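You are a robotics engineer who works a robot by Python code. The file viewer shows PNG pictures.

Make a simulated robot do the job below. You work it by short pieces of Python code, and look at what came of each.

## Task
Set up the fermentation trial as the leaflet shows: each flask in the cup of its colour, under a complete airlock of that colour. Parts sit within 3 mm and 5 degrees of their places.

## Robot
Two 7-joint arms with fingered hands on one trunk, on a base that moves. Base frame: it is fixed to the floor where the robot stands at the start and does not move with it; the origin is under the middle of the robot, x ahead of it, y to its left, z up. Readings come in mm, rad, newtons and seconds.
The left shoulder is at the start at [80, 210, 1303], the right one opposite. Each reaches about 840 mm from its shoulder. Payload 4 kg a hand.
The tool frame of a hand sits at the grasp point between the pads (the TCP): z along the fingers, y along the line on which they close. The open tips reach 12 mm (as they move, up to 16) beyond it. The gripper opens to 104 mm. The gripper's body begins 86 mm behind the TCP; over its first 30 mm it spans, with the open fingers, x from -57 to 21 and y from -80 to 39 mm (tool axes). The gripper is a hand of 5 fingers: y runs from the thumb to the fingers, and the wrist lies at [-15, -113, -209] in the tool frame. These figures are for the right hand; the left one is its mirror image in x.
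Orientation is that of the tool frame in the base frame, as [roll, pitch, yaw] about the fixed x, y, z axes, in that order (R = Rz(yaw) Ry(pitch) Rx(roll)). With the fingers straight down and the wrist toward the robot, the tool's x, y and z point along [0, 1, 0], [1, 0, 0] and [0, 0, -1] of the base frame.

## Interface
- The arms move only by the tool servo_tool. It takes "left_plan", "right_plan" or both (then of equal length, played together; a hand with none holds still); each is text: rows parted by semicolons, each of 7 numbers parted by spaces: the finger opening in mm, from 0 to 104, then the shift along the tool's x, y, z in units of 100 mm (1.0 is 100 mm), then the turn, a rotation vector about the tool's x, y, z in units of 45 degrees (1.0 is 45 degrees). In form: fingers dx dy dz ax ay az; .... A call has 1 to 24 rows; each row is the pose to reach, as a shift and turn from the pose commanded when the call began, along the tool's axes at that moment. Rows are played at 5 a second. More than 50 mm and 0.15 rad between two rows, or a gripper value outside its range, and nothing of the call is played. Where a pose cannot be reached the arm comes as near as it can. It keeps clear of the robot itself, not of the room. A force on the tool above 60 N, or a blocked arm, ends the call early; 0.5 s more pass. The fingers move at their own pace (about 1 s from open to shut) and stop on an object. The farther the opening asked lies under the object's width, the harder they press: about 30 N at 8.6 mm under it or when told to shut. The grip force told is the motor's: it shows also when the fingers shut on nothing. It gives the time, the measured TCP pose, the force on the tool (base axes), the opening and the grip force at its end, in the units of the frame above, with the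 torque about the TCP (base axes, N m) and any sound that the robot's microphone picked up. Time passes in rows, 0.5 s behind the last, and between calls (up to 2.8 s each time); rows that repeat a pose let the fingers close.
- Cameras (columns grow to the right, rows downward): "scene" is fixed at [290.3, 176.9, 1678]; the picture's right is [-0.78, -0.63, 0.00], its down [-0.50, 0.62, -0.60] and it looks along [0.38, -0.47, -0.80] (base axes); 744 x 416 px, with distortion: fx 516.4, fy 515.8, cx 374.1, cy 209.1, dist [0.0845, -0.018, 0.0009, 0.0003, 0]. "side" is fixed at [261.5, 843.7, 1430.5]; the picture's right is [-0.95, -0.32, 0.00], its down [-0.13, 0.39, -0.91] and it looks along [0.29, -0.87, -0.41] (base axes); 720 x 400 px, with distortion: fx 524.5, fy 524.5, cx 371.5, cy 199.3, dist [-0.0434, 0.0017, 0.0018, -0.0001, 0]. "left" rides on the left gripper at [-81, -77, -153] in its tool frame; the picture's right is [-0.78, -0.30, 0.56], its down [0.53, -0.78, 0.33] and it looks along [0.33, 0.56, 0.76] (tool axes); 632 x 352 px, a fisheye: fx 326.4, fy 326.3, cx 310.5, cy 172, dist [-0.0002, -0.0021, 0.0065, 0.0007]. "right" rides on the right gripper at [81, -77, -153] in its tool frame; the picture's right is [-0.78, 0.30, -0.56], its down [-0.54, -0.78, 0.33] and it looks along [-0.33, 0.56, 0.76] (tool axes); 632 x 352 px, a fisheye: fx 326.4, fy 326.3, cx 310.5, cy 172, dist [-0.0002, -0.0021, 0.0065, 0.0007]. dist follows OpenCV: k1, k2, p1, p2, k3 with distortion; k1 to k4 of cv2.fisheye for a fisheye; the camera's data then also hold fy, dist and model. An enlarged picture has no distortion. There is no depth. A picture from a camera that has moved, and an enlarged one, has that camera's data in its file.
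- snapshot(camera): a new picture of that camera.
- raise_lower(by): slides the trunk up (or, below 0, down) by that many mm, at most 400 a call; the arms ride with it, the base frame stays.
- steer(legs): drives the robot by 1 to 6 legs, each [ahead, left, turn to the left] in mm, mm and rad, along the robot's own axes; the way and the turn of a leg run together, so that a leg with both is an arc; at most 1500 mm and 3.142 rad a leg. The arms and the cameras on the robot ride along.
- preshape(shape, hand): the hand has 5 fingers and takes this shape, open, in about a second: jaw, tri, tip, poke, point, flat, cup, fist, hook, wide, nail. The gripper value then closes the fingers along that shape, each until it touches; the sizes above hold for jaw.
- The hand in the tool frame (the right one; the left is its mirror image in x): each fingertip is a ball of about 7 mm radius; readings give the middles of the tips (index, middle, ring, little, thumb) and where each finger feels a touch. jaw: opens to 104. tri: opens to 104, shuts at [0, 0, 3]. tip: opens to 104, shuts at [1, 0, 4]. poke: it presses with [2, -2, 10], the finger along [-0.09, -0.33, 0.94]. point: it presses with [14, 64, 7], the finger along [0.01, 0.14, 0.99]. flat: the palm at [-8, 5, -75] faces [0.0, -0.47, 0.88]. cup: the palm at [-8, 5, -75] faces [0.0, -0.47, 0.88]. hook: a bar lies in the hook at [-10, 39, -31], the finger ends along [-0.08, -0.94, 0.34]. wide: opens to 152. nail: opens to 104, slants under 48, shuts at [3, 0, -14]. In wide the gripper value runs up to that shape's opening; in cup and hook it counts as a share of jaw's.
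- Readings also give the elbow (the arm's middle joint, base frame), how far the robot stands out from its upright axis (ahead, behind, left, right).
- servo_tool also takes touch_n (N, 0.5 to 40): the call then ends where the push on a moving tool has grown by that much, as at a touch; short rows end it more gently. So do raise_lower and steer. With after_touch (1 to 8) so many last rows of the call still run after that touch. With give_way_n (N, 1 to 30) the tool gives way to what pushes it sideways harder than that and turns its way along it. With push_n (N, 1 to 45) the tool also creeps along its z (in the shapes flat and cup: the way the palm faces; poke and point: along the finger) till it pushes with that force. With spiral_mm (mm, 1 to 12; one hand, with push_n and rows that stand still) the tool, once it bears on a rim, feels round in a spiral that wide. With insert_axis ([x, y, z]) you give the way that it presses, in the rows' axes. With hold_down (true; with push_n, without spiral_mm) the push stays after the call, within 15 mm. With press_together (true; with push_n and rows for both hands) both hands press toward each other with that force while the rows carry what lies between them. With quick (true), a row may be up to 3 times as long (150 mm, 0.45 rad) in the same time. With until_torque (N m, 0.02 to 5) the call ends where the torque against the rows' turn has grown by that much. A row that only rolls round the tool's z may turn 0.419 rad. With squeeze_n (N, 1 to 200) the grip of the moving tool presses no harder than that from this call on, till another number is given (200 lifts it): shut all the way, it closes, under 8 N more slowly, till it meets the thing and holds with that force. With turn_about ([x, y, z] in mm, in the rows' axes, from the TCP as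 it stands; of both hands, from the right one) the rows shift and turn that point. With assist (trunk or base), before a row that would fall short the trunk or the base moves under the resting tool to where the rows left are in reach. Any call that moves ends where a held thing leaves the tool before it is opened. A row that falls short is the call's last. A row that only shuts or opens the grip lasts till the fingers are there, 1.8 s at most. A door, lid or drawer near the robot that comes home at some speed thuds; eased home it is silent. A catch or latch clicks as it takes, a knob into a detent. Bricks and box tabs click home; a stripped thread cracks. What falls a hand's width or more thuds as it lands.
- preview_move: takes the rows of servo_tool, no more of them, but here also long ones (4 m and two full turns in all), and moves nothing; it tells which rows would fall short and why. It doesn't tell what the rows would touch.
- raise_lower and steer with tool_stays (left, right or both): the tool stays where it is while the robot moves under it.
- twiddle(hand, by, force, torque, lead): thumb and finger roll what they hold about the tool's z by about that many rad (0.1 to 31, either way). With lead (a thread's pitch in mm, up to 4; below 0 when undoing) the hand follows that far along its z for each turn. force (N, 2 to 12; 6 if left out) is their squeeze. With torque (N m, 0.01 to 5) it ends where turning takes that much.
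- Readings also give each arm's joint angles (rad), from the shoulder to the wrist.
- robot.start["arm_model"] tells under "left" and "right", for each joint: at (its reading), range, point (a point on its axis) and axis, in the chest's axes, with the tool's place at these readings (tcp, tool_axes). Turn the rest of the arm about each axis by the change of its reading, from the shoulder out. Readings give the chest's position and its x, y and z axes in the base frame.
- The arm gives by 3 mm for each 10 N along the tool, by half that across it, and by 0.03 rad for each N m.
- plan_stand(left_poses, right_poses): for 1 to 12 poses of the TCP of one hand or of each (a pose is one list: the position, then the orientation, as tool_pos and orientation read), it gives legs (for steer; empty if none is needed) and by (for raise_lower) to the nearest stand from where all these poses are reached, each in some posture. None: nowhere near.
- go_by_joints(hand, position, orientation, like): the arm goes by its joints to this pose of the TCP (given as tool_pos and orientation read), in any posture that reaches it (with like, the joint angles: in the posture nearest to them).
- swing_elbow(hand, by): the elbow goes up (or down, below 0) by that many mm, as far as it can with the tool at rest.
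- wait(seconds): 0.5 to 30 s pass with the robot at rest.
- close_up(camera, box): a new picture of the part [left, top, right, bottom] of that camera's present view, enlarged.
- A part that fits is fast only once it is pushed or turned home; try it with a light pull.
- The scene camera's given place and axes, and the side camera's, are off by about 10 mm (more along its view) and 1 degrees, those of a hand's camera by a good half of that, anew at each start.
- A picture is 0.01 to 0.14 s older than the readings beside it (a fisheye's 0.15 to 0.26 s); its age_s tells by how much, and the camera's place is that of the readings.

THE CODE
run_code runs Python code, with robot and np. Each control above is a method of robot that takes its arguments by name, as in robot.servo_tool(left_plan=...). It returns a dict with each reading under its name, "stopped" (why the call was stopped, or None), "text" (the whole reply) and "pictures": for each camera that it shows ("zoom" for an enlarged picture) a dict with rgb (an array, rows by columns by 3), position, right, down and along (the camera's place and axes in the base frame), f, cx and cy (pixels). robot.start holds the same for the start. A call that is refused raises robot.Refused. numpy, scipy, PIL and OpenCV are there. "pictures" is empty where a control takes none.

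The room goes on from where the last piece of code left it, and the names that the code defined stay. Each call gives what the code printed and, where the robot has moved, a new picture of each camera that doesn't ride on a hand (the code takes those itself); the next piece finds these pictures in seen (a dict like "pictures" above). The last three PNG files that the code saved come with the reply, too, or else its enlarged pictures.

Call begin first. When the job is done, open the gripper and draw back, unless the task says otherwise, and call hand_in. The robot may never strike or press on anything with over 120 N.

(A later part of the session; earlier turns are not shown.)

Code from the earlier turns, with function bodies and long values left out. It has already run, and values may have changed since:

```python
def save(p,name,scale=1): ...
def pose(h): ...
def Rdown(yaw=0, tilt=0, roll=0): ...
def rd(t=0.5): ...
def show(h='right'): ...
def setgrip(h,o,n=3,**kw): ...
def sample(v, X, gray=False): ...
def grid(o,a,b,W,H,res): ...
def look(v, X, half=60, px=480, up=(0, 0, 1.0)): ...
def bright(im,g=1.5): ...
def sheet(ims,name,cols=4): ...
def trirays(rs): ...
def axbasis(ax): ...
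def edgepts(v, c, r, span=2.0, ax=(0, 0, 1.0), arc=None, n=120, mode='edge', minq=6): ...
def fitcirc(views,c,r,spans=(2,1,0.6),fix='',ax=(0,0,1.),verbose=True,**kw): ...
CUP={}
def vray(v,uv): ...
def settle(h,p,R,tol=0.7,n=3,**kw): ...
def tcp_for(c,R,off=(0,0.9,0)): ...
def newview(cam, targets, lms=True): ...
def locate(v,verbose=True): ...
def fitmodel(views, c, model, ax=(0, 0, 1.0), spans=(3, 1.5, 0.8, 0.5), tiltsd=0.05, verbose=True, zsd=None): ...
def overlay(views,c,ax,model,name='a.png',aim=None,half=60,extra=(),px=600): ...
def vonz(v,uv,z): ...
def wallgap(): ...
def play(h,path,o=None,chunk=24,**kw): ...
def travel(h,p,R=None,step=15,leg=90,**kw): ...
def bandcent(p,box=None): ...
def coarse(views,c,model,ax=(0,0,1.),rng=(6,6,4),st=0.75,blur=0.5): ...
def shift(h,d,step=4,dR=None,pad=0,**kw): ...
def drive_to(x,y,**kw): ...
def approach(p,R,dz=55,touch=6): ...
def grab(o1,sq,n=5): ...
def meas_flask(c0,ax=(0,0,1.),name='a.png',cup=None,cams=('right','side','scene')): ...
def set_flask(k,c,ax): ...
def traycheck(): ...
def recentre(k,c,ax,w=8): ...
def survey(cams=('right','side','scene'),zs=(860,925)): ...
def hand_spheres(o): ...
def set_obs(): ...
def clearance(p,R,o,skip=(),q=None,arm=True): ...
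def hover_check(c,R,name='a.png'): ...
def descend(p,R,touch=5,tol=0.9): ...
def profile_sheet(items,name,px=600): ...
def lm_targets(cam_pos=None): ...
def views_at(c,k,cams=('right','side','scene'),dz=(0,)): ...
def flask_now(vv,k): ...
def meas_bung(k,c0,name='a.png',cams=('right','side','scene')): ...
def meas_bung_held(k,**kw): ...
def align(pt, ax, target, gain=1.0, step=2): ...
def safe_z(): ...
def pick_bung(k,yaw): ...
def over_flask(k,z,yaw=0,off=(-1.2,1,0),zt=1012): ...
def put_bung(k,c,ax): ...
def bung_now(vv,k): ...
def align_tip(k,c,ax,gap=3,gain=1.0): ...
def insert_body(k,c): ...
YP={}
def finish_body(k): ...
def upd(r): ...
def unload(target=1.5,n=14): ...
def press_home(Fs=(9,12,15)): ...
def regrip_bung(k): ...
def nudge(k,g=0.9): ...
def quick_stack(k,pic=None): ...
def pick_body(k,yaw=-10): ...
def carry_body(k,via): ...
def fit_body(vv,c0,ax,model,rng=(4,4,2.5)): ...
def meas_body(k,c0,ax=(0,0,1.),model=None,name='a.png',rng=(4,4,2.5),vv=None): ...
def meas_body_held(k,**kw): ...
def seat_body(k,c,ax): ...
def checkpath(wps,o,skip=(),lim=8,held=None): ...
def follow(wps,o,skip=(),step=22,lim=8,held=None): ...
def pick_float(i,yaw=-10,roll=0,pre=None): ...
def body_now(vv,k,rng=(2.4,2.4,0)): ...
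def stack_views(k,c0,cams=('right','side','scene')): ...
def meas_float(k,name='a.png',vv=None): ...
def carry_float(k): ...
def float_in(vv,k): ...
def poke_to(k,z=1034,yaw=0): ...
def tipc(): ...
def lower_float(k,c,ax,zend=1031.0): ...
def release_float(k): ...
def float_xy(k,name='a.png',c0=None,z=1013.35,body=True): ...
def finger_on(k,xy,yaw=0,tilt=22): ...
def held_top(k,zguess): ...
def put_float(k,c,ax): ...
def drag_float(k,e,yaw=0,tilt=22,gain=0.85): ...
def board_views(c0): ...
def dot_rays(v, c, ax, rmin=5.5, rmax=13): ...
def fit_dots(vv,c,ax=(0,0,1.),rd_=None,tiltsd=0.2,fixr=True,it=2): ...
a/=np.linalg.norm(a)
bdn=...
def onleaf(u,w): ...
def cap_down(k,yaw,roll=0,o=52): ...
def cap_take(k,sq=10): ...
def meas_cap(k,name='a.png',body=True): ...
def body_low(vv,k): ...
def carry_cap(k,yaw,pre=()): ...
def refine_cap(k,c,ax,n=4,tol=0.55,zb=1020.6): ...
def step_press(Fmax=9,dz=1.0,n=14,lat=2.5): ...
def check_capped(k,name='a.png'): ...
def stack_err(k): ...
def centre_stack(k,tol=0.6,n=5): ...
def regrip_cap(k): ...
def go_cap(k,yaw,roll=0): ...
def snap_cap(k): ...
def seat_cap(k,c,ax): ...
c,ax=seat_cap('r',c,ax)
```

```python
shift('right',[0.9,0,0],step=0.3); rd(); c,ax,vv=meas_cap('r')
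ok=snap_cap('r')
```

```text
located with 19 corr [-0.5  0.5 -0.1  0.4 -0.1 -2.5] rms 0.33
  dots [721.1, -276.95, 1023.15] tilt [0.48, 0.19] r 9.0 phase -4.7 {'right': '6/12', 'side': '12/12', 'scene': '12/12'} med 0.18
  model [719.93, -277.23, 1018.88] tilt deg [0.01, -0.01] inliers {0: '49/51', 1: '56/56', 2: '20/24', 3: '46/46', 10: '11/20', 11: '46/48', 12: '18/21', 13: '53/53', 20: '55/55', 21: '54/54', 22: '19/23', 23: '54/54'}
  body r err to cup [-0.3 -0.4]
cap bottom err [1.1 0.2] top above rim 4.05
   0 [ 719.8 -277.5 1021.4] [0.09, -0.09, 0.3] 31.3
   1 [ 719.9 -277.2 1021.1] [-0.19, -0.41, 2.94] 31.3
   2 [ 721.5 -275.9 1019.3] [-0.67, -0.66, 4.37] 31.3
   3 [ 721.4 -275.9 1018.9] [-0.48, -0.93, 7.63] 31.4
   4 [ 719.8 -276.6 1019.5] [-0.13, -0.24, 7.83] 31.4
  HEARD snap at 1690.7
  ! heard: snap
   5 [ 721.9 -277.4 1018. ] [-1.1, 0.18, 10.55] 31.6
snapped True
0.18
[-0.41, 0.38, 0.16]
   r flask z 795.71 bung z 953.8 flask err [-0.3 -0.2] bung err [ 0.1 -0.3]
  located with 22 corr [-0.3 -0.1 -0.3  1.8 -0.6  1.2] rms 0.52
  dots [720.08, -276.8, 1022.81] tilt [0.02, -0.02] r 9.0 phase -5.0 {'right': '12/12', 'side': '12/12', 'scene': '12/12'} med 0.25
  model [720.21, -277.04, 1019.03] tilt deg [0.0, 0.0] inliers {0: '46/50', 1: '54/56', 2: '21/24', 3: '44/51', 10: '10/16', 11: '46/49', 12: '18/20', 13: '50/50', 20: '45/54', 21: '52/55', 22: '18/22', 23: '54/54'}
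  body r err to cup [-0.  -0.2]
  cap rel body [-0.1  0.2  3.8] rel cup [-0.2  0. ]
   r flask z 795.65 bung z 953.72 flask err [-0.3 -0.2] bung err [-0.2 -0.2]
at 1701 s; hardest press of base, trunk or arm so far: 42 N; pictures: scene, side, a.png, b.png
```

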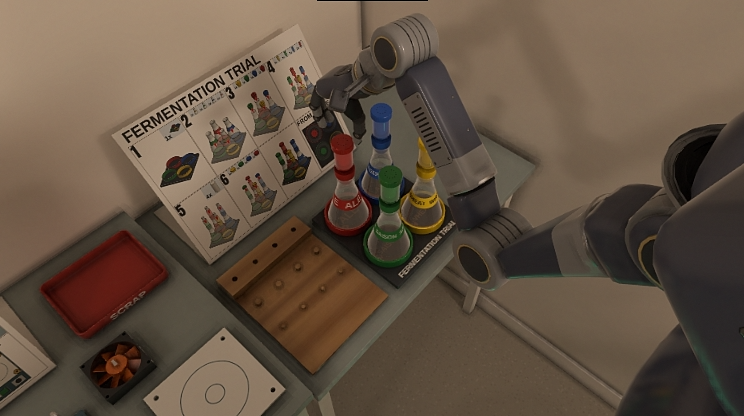

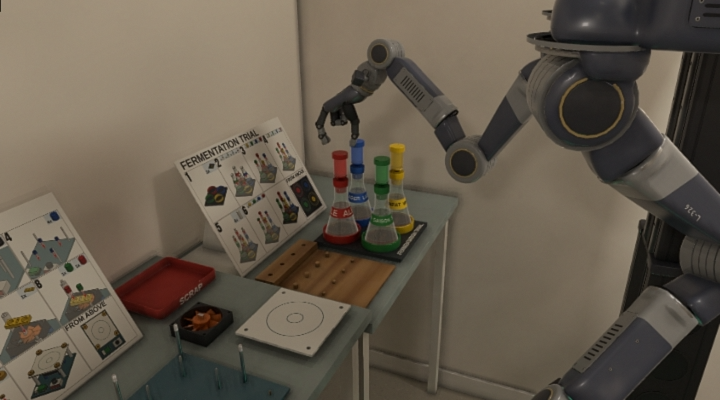

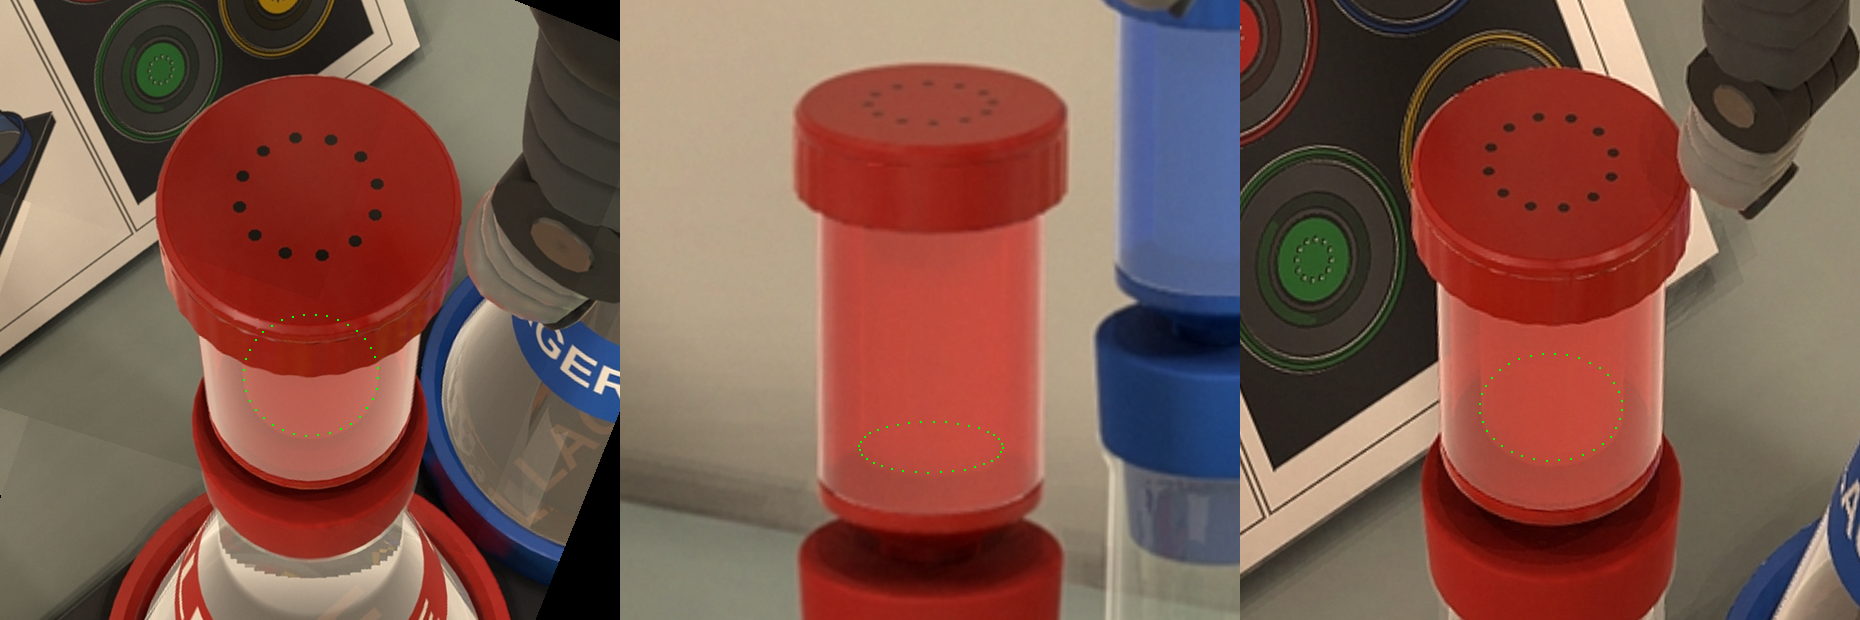

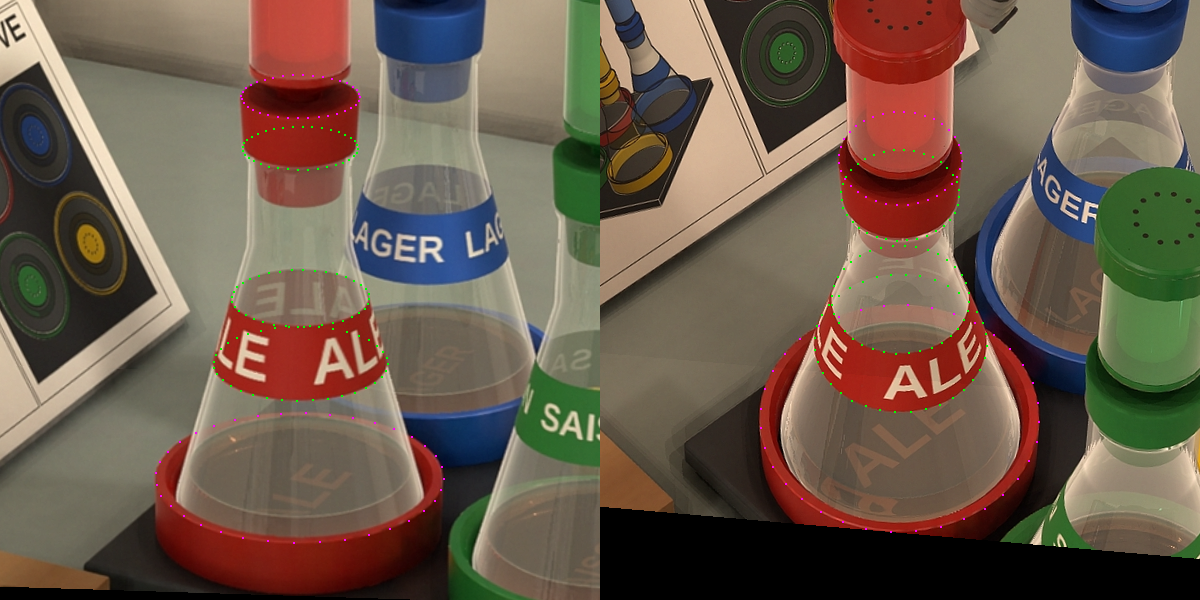

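```python
p,R=pose('right')
follow([([p[0],p[1],1095],R),([640,-60,1095],Rdown(-20)),([560,20,1080],Rdown(-30))],54,step=18)
setgrip('right',100,5); setgrip('left',100,5); r=robot.wait(seconds=3); upd(r); show(); show('left')
for k in 'rbgy':
    b=YP[k][0]; vv=[newview(cam,[(b+[0,0,0],30),(b-[0,0,55],30)]) for cam in('side','scene')]
    c,ax=fit_dots(vv,np.r_[b[:2],1022.8]); b=body_low(vv,k); quick_stack(k,'c.png'); print(k,'cap rel cup',c[:2]-CUP[k][:2],'z',c[2])
T=[([660,-325,z],45) for z in(820,900,980,1020)]+[(np.r_[CUP[k][:2],z],35) for k in 'rbgy' for z in(830,990)]
ims=[bright(look(newview(cam,T),np.array([660,-325,915.]),half=175,px=900)[0]) for cam in('side','scene')]
sheet(ims,'a.png',2)
v=newview('scene',[(onleaf(u,w),32) for u in(-150,-50,50,150) for w in(-130,-40,50,120)])
im,ok=sample(v,grid(onleaf(-215,-175),a,bdn,1480,1150,0.29)); save({'rgb':bright(im)},'b.png')
```

```text
path clearance (40.8, 'Fr', 'hand24', [722.0, -277.0, 1073.0])
right t 1720.7 p [ 560.9   21.8 1077.9] z [   0.1   -0.1 -100. ] yaw -29.7 F [-0.3, -0.7, -0.3] T [0.02, -0.01, 0.01] open 96.2 grip 0.1 elbow [302.7, -43.8, 1053.6] stop None
left t 1720.7 p [292.5 281.9 721.1] z [   0.2    0.  -100. ] yaw -19.8 F [-0.3, 0.1, 0.4] T [0.0, 0.01, 0.01] open 97.8 grip 0.0 elbow [2.8, 172.0, 1099.6] stop None
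  dots [720.0, -276.87, 1022.59] tilt [-0.08, 0.09] r 9.0 phase -5.0 {'scene': '12/12'} med 0.01
  model [720.18, -277.1, 1018.86] tilt deg [0.01, -0.0] inliers {0: '21/25', 1: '11/15', 2: '17/20', 3: '54/54', 10: '55/55', 11: '55/55', 12: '20/23', 13: '52/52'}
  body r err to cup [-0.  -0.3]
   r flask z 795.65 bung z 953.73 flask err [-0.3 -0.2] bung err [-0.1 -0.2]
r cap rel cup [-0.2 -0.1] z 1022.5919147532029
  dots [712.84, -379.07, 1023.81] tilt [0.28, 0.15] r 9.0 phase -4.0 {'side': '0/5', 'scene': '12/12'} med 0.04
  model [713.82, -380.16, 1019.12] tilt deg [0.18, -0.02] inliers {0: '6/15', 1: '40/44', 2: '16/20', 3: '50/51', 10: '56/56', 11: '56/56', 12: '18/22', 13: '54/54'}
  body b err to cup [1.2 0.4]
   b flask z 795.75 bung z 953.93 flask err [1.  0.5] bung err [0.9 0.5]
b cap rel cup [0.2 1.5] z 1023.8106813233749
  dots [609.63, -269.14, 1022.85] tilt [-0.06, 0.03] r 9.0 phase -1.6 {'side': '9/9', 'scene': '12/12'} med 0.07
  model [609.75, -269.42, 1019.1] tilt deg [0.0, 0.0] inliers {0: '11/12', 1: '22/26', 2: '13/17', 3: '32/32', 10: '56/56', 11: '53/55', 12: '16/19', 13: '35/36'}
  body g err to cup [-0.9 -0.6]
   g flask z 795.59 bung z 953.65 flask err [-0.9 -0.9] bung err [-0.9 -0.7]
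g cap rel cup [-1.  -0.4] z 1022.8484430775542
  dots [602.39, -372.92, 1022.97] tilt [0.01, 0.01] r 9.0 phase -2.9 {'side': '12/12', 'scene': '12/12'} med 0.07
  model [602.42, -373.2, 1019.21] tilt deg [-0.0, 0.0] inliers {0: '15/18', 1: '37/38', 2: '8/11', 3: '45/45', 10: '56/56', 11: '49/51', 12: '16/21', 13: '37/38'}
  body y err to cup [-0.6 -0.7]
   y flask z 795.49 bung z 953.64 flask err [-0.7 -0.7] bung err [-0.5 -1. ]
y cap rel cup [-0.6 -0.4] z 1022.9692512959332
at 1721 s; hardest press of base, trunk or arm so far: 42 N; pictures: scene, side, c.png, a.png, b.png
```

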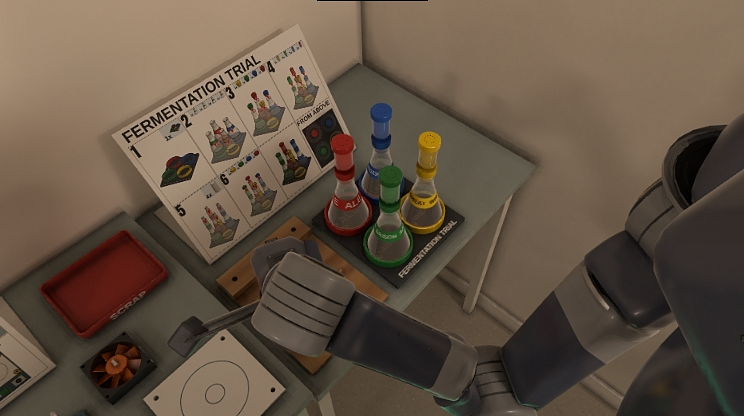

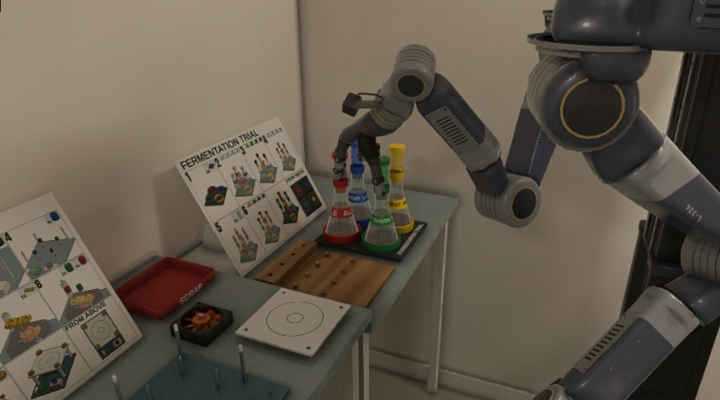

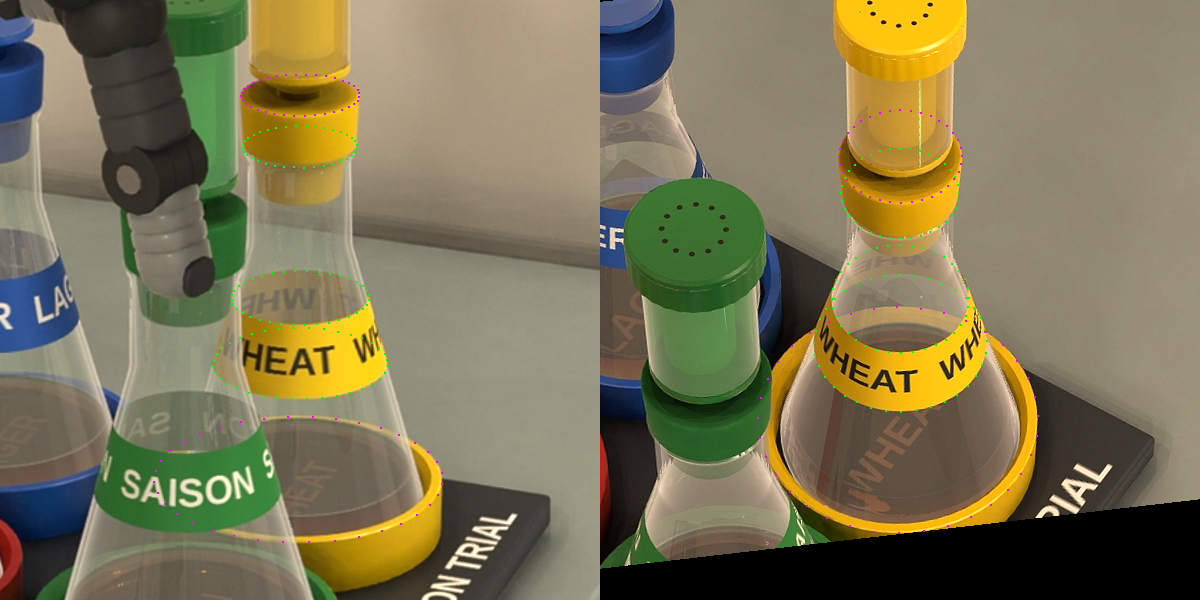

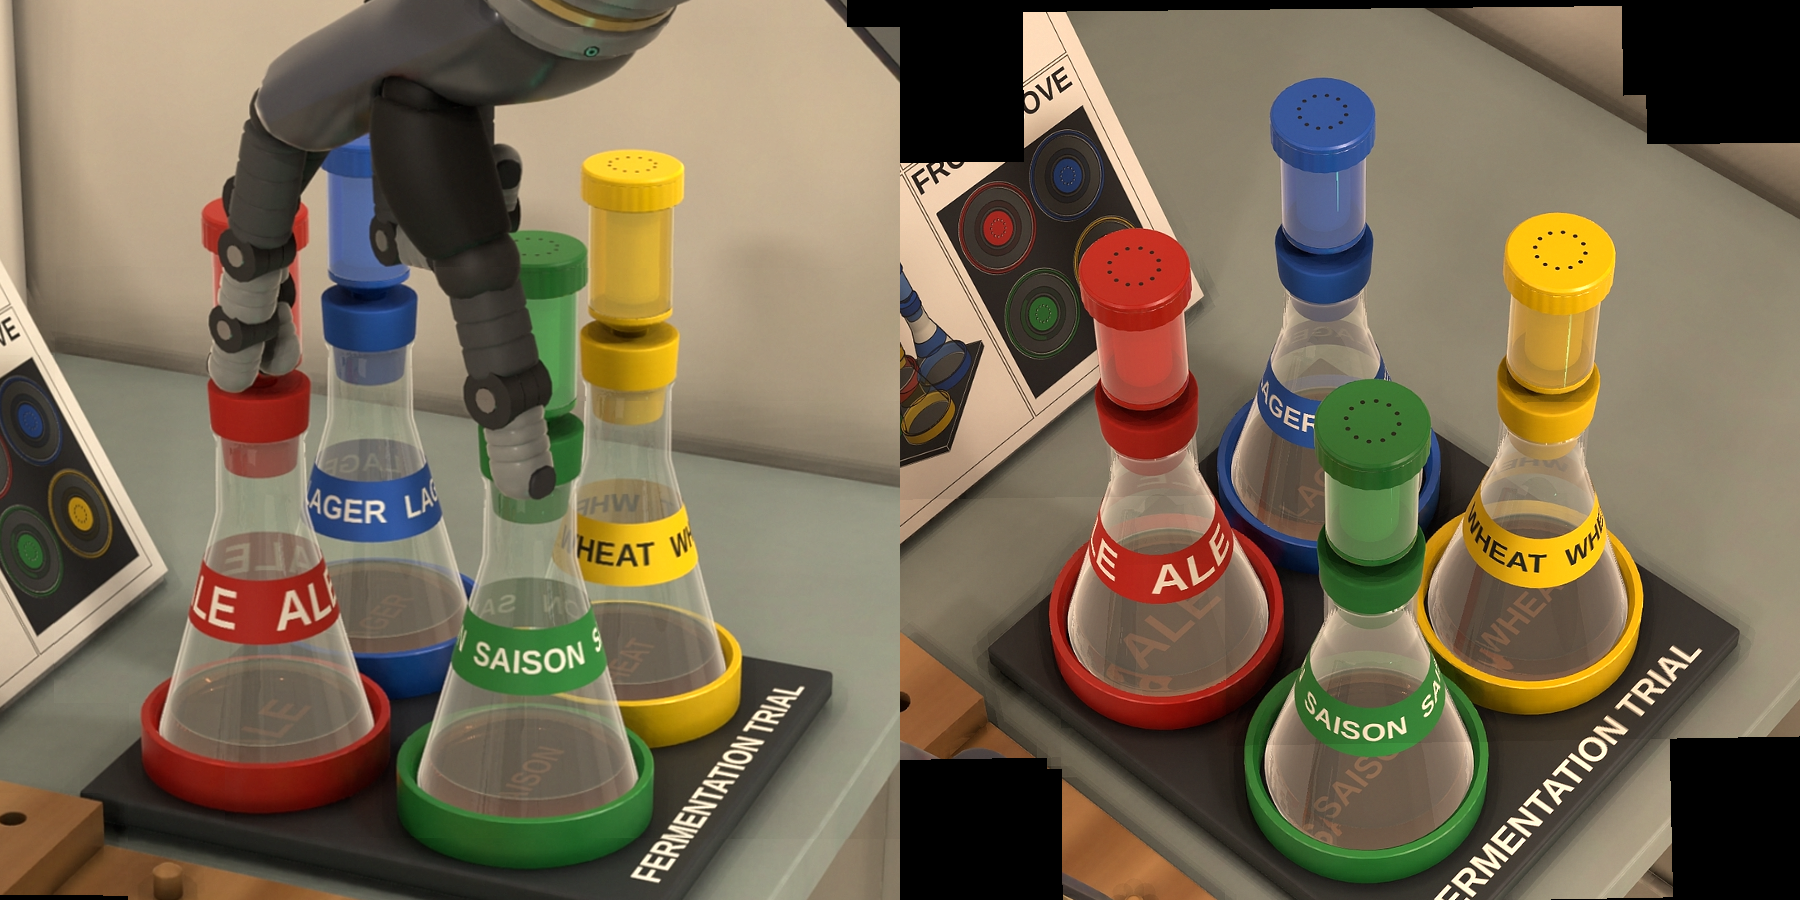

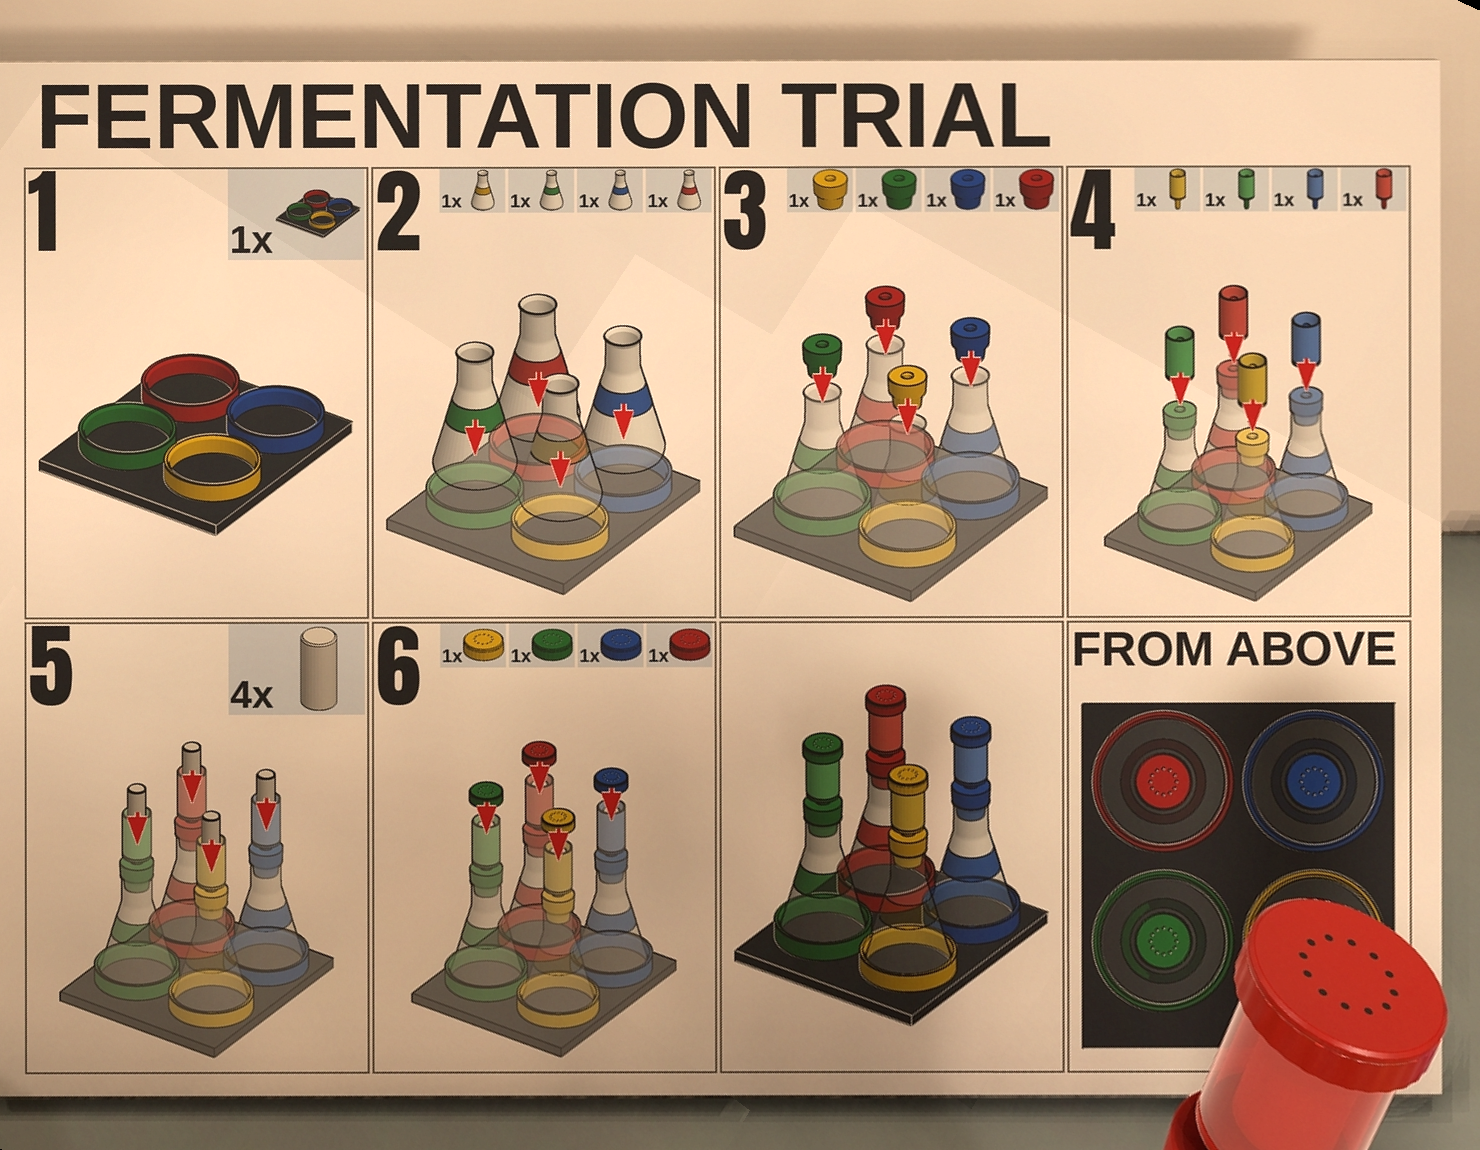

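```python
follow([([570,20,1200],Rdown(-30,20))],100,step=15); rd(2); show()
for k in 'rbgy':
    b=YP[k][0]; vv=[newview(cam,[(b+[0,0,0],30),(b-[0,0,55],30)]) for cam in('side','scene')]
    c,ax=fit_dots(vv,np.r_[b[:2],1022.8]); quick_stack(k,'c.png'); print(k,'cap rel cup',c[:2]-CUP[k][:2],'z',round(c[2],1))
ims=[bright(look(newview(cam,T:=[([660,-325,z],45) for z in(820,900,980,1020)]+[(np.r_[CUP[k][:2],z],35) for k in 'rbgy' for z in(830,990)]),np.array([660,-325,915.]),half=175,px=900)[0]) for cam in('side','scene')]
sheet(ims,'a.png',2)
```

```text
path clearance (239.8, 'Fg', 'hand13', [563.0, 21.0, 1102.0])
right t 1725.4 p [ 570.6   20.5 1201. ] z [ 29.5 -17.2 -94. ] yaw -30.3 F [-0.9, -0.7, -0.6] T [0.0, -0.01, -0.01] open 96.2 grip 0.1 elbow [263.9, 26.6, 1104.2] stop None
  dots [719.92, -276.68, 1022.86] tilt [0.0, -0.04] r 9.0 phase -5.0 {'side': '12/12', 'scene': '12/12'} med 0.1
   r flask z 795.64 bung z 953.73 flask err [-0.3 -0.2] bung err [-0.1 -0.2]
r cap rel cup [-0.3  0.1] z 1022.9
  dots [713.49, -379.8, 1022.94] tilt [-0.11, 0.06] r 9.0 phase -3.8 {'side': '12/12', 'scene': '12/12'} med 0.07
   b flask z 795.75 bung z 953.93 flask err [1.  0.5] bung err [0.9 0.5]
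b cap rel cup [0.9 0.7] z 1022.9
  dots [609.64, -269.15, 1022.84] tilt [-0.01, 0.06] r 9.0 phase -1.6 {'side': '12/12', 'scene': '12/12'} med 0.09
   g flask z 795.59 bung z 953.65 flask err [-0.9 -0.8] bung err [-0.9 -0.8]
g cap rel cup [-1.  -0.4] z 1022.8
  dots [602.44, -373.04, 1022.85] tilt [-0.07, 0.08] r 9.0 phase -2.9 {'side': '12/12', 'scene': '12/12'} med 0.09
   y flask z 795.5 bung z 953.67 flask err [-0.8 -0.8] bung err [-0.5 -1. ]
y cap rel cup [-0.6 -0.5] z 1022.8
at 1725 s; hardest press of base, trunk or arm so far: 42 N; pictures: scene, side, c.png, a.png
```

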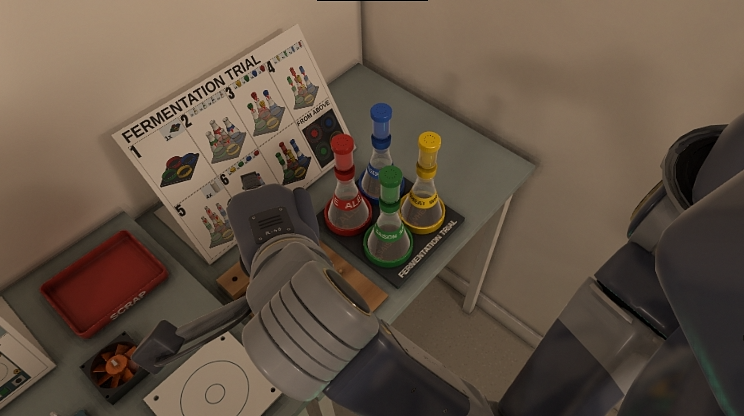

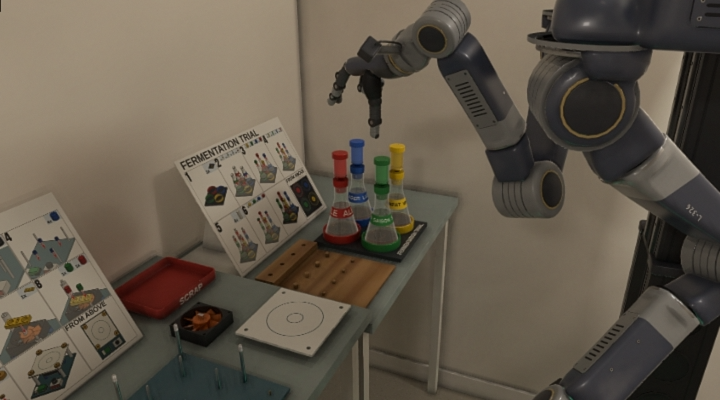

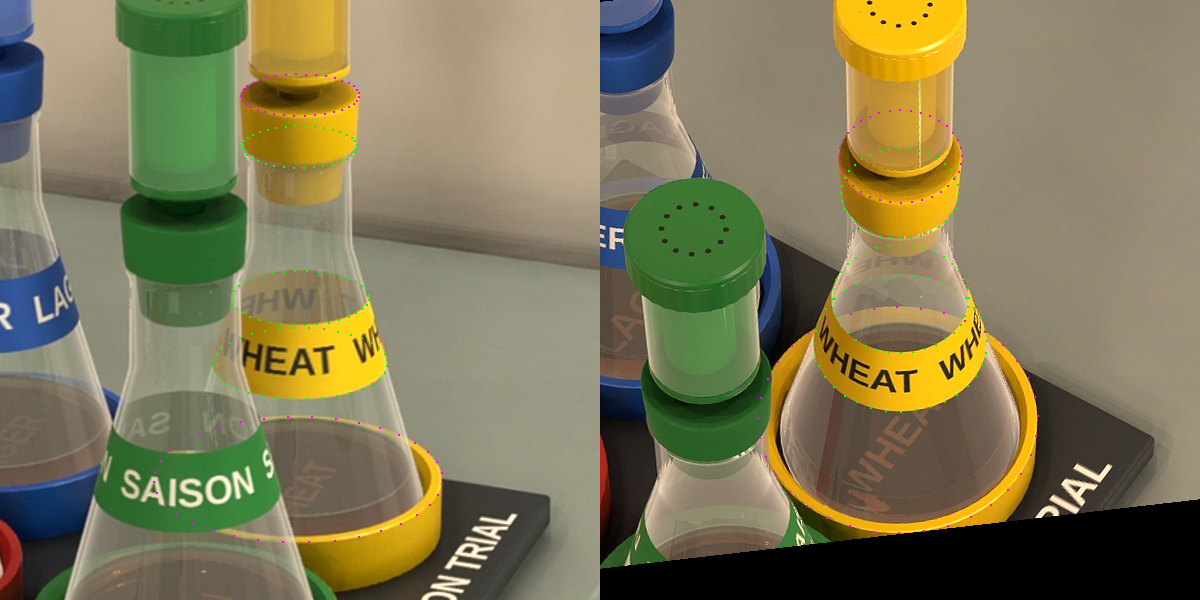

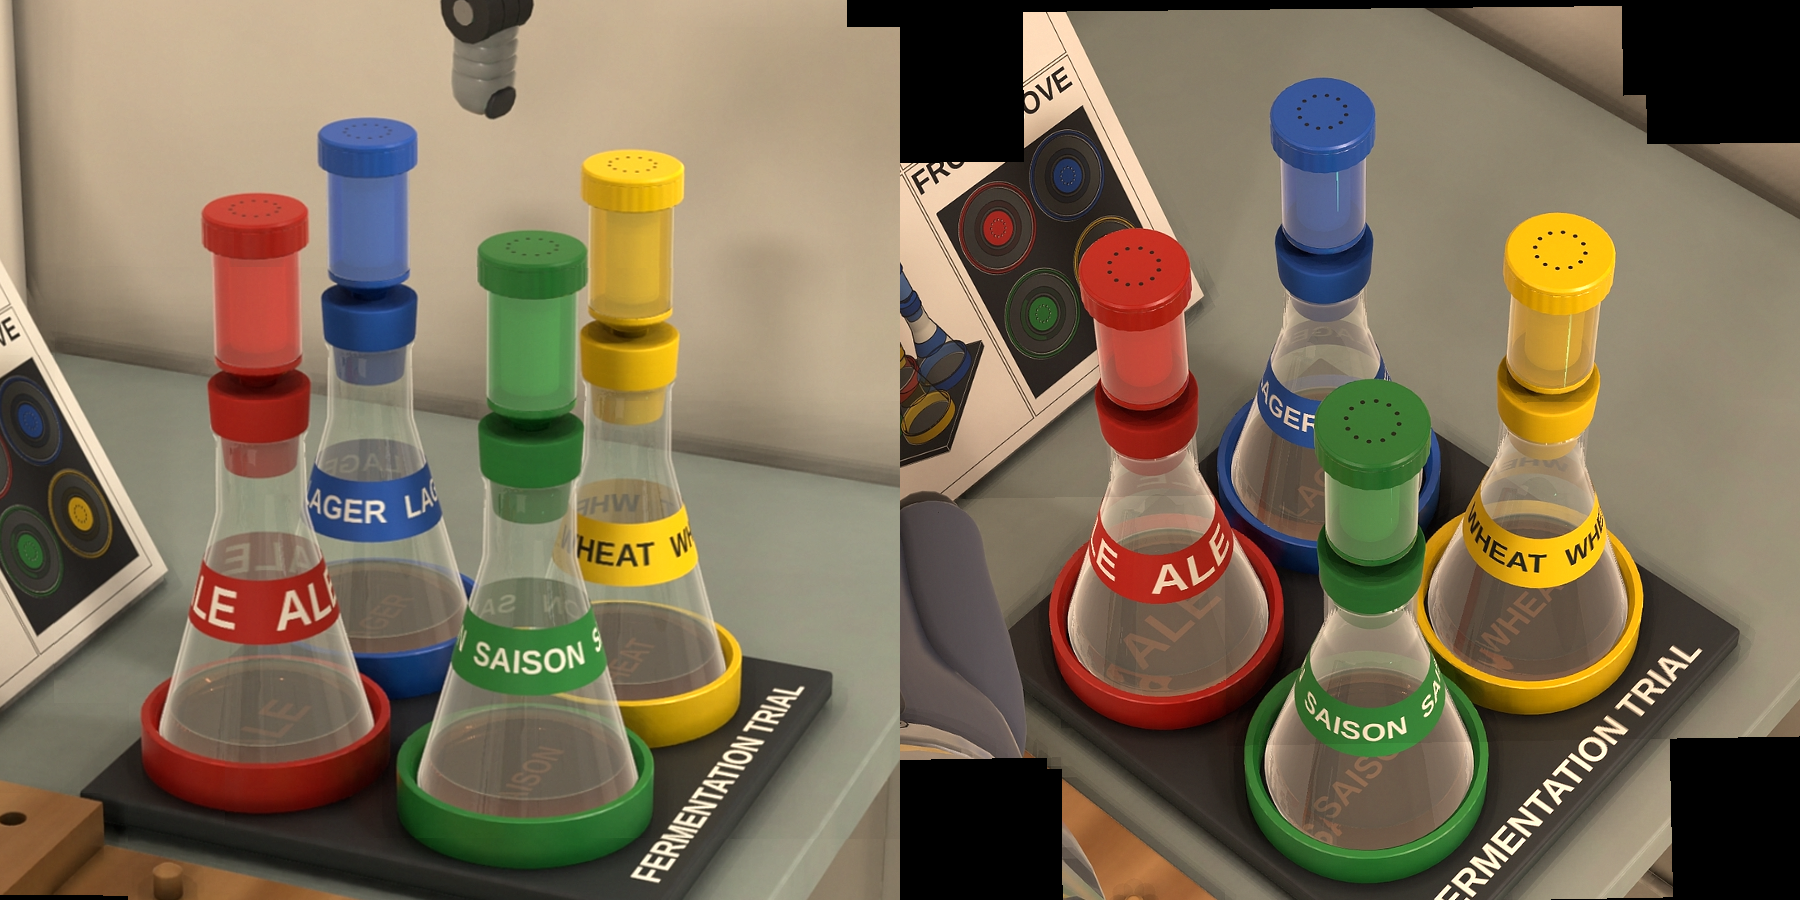

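Request:
hand_in()

```text
Handed in.
```

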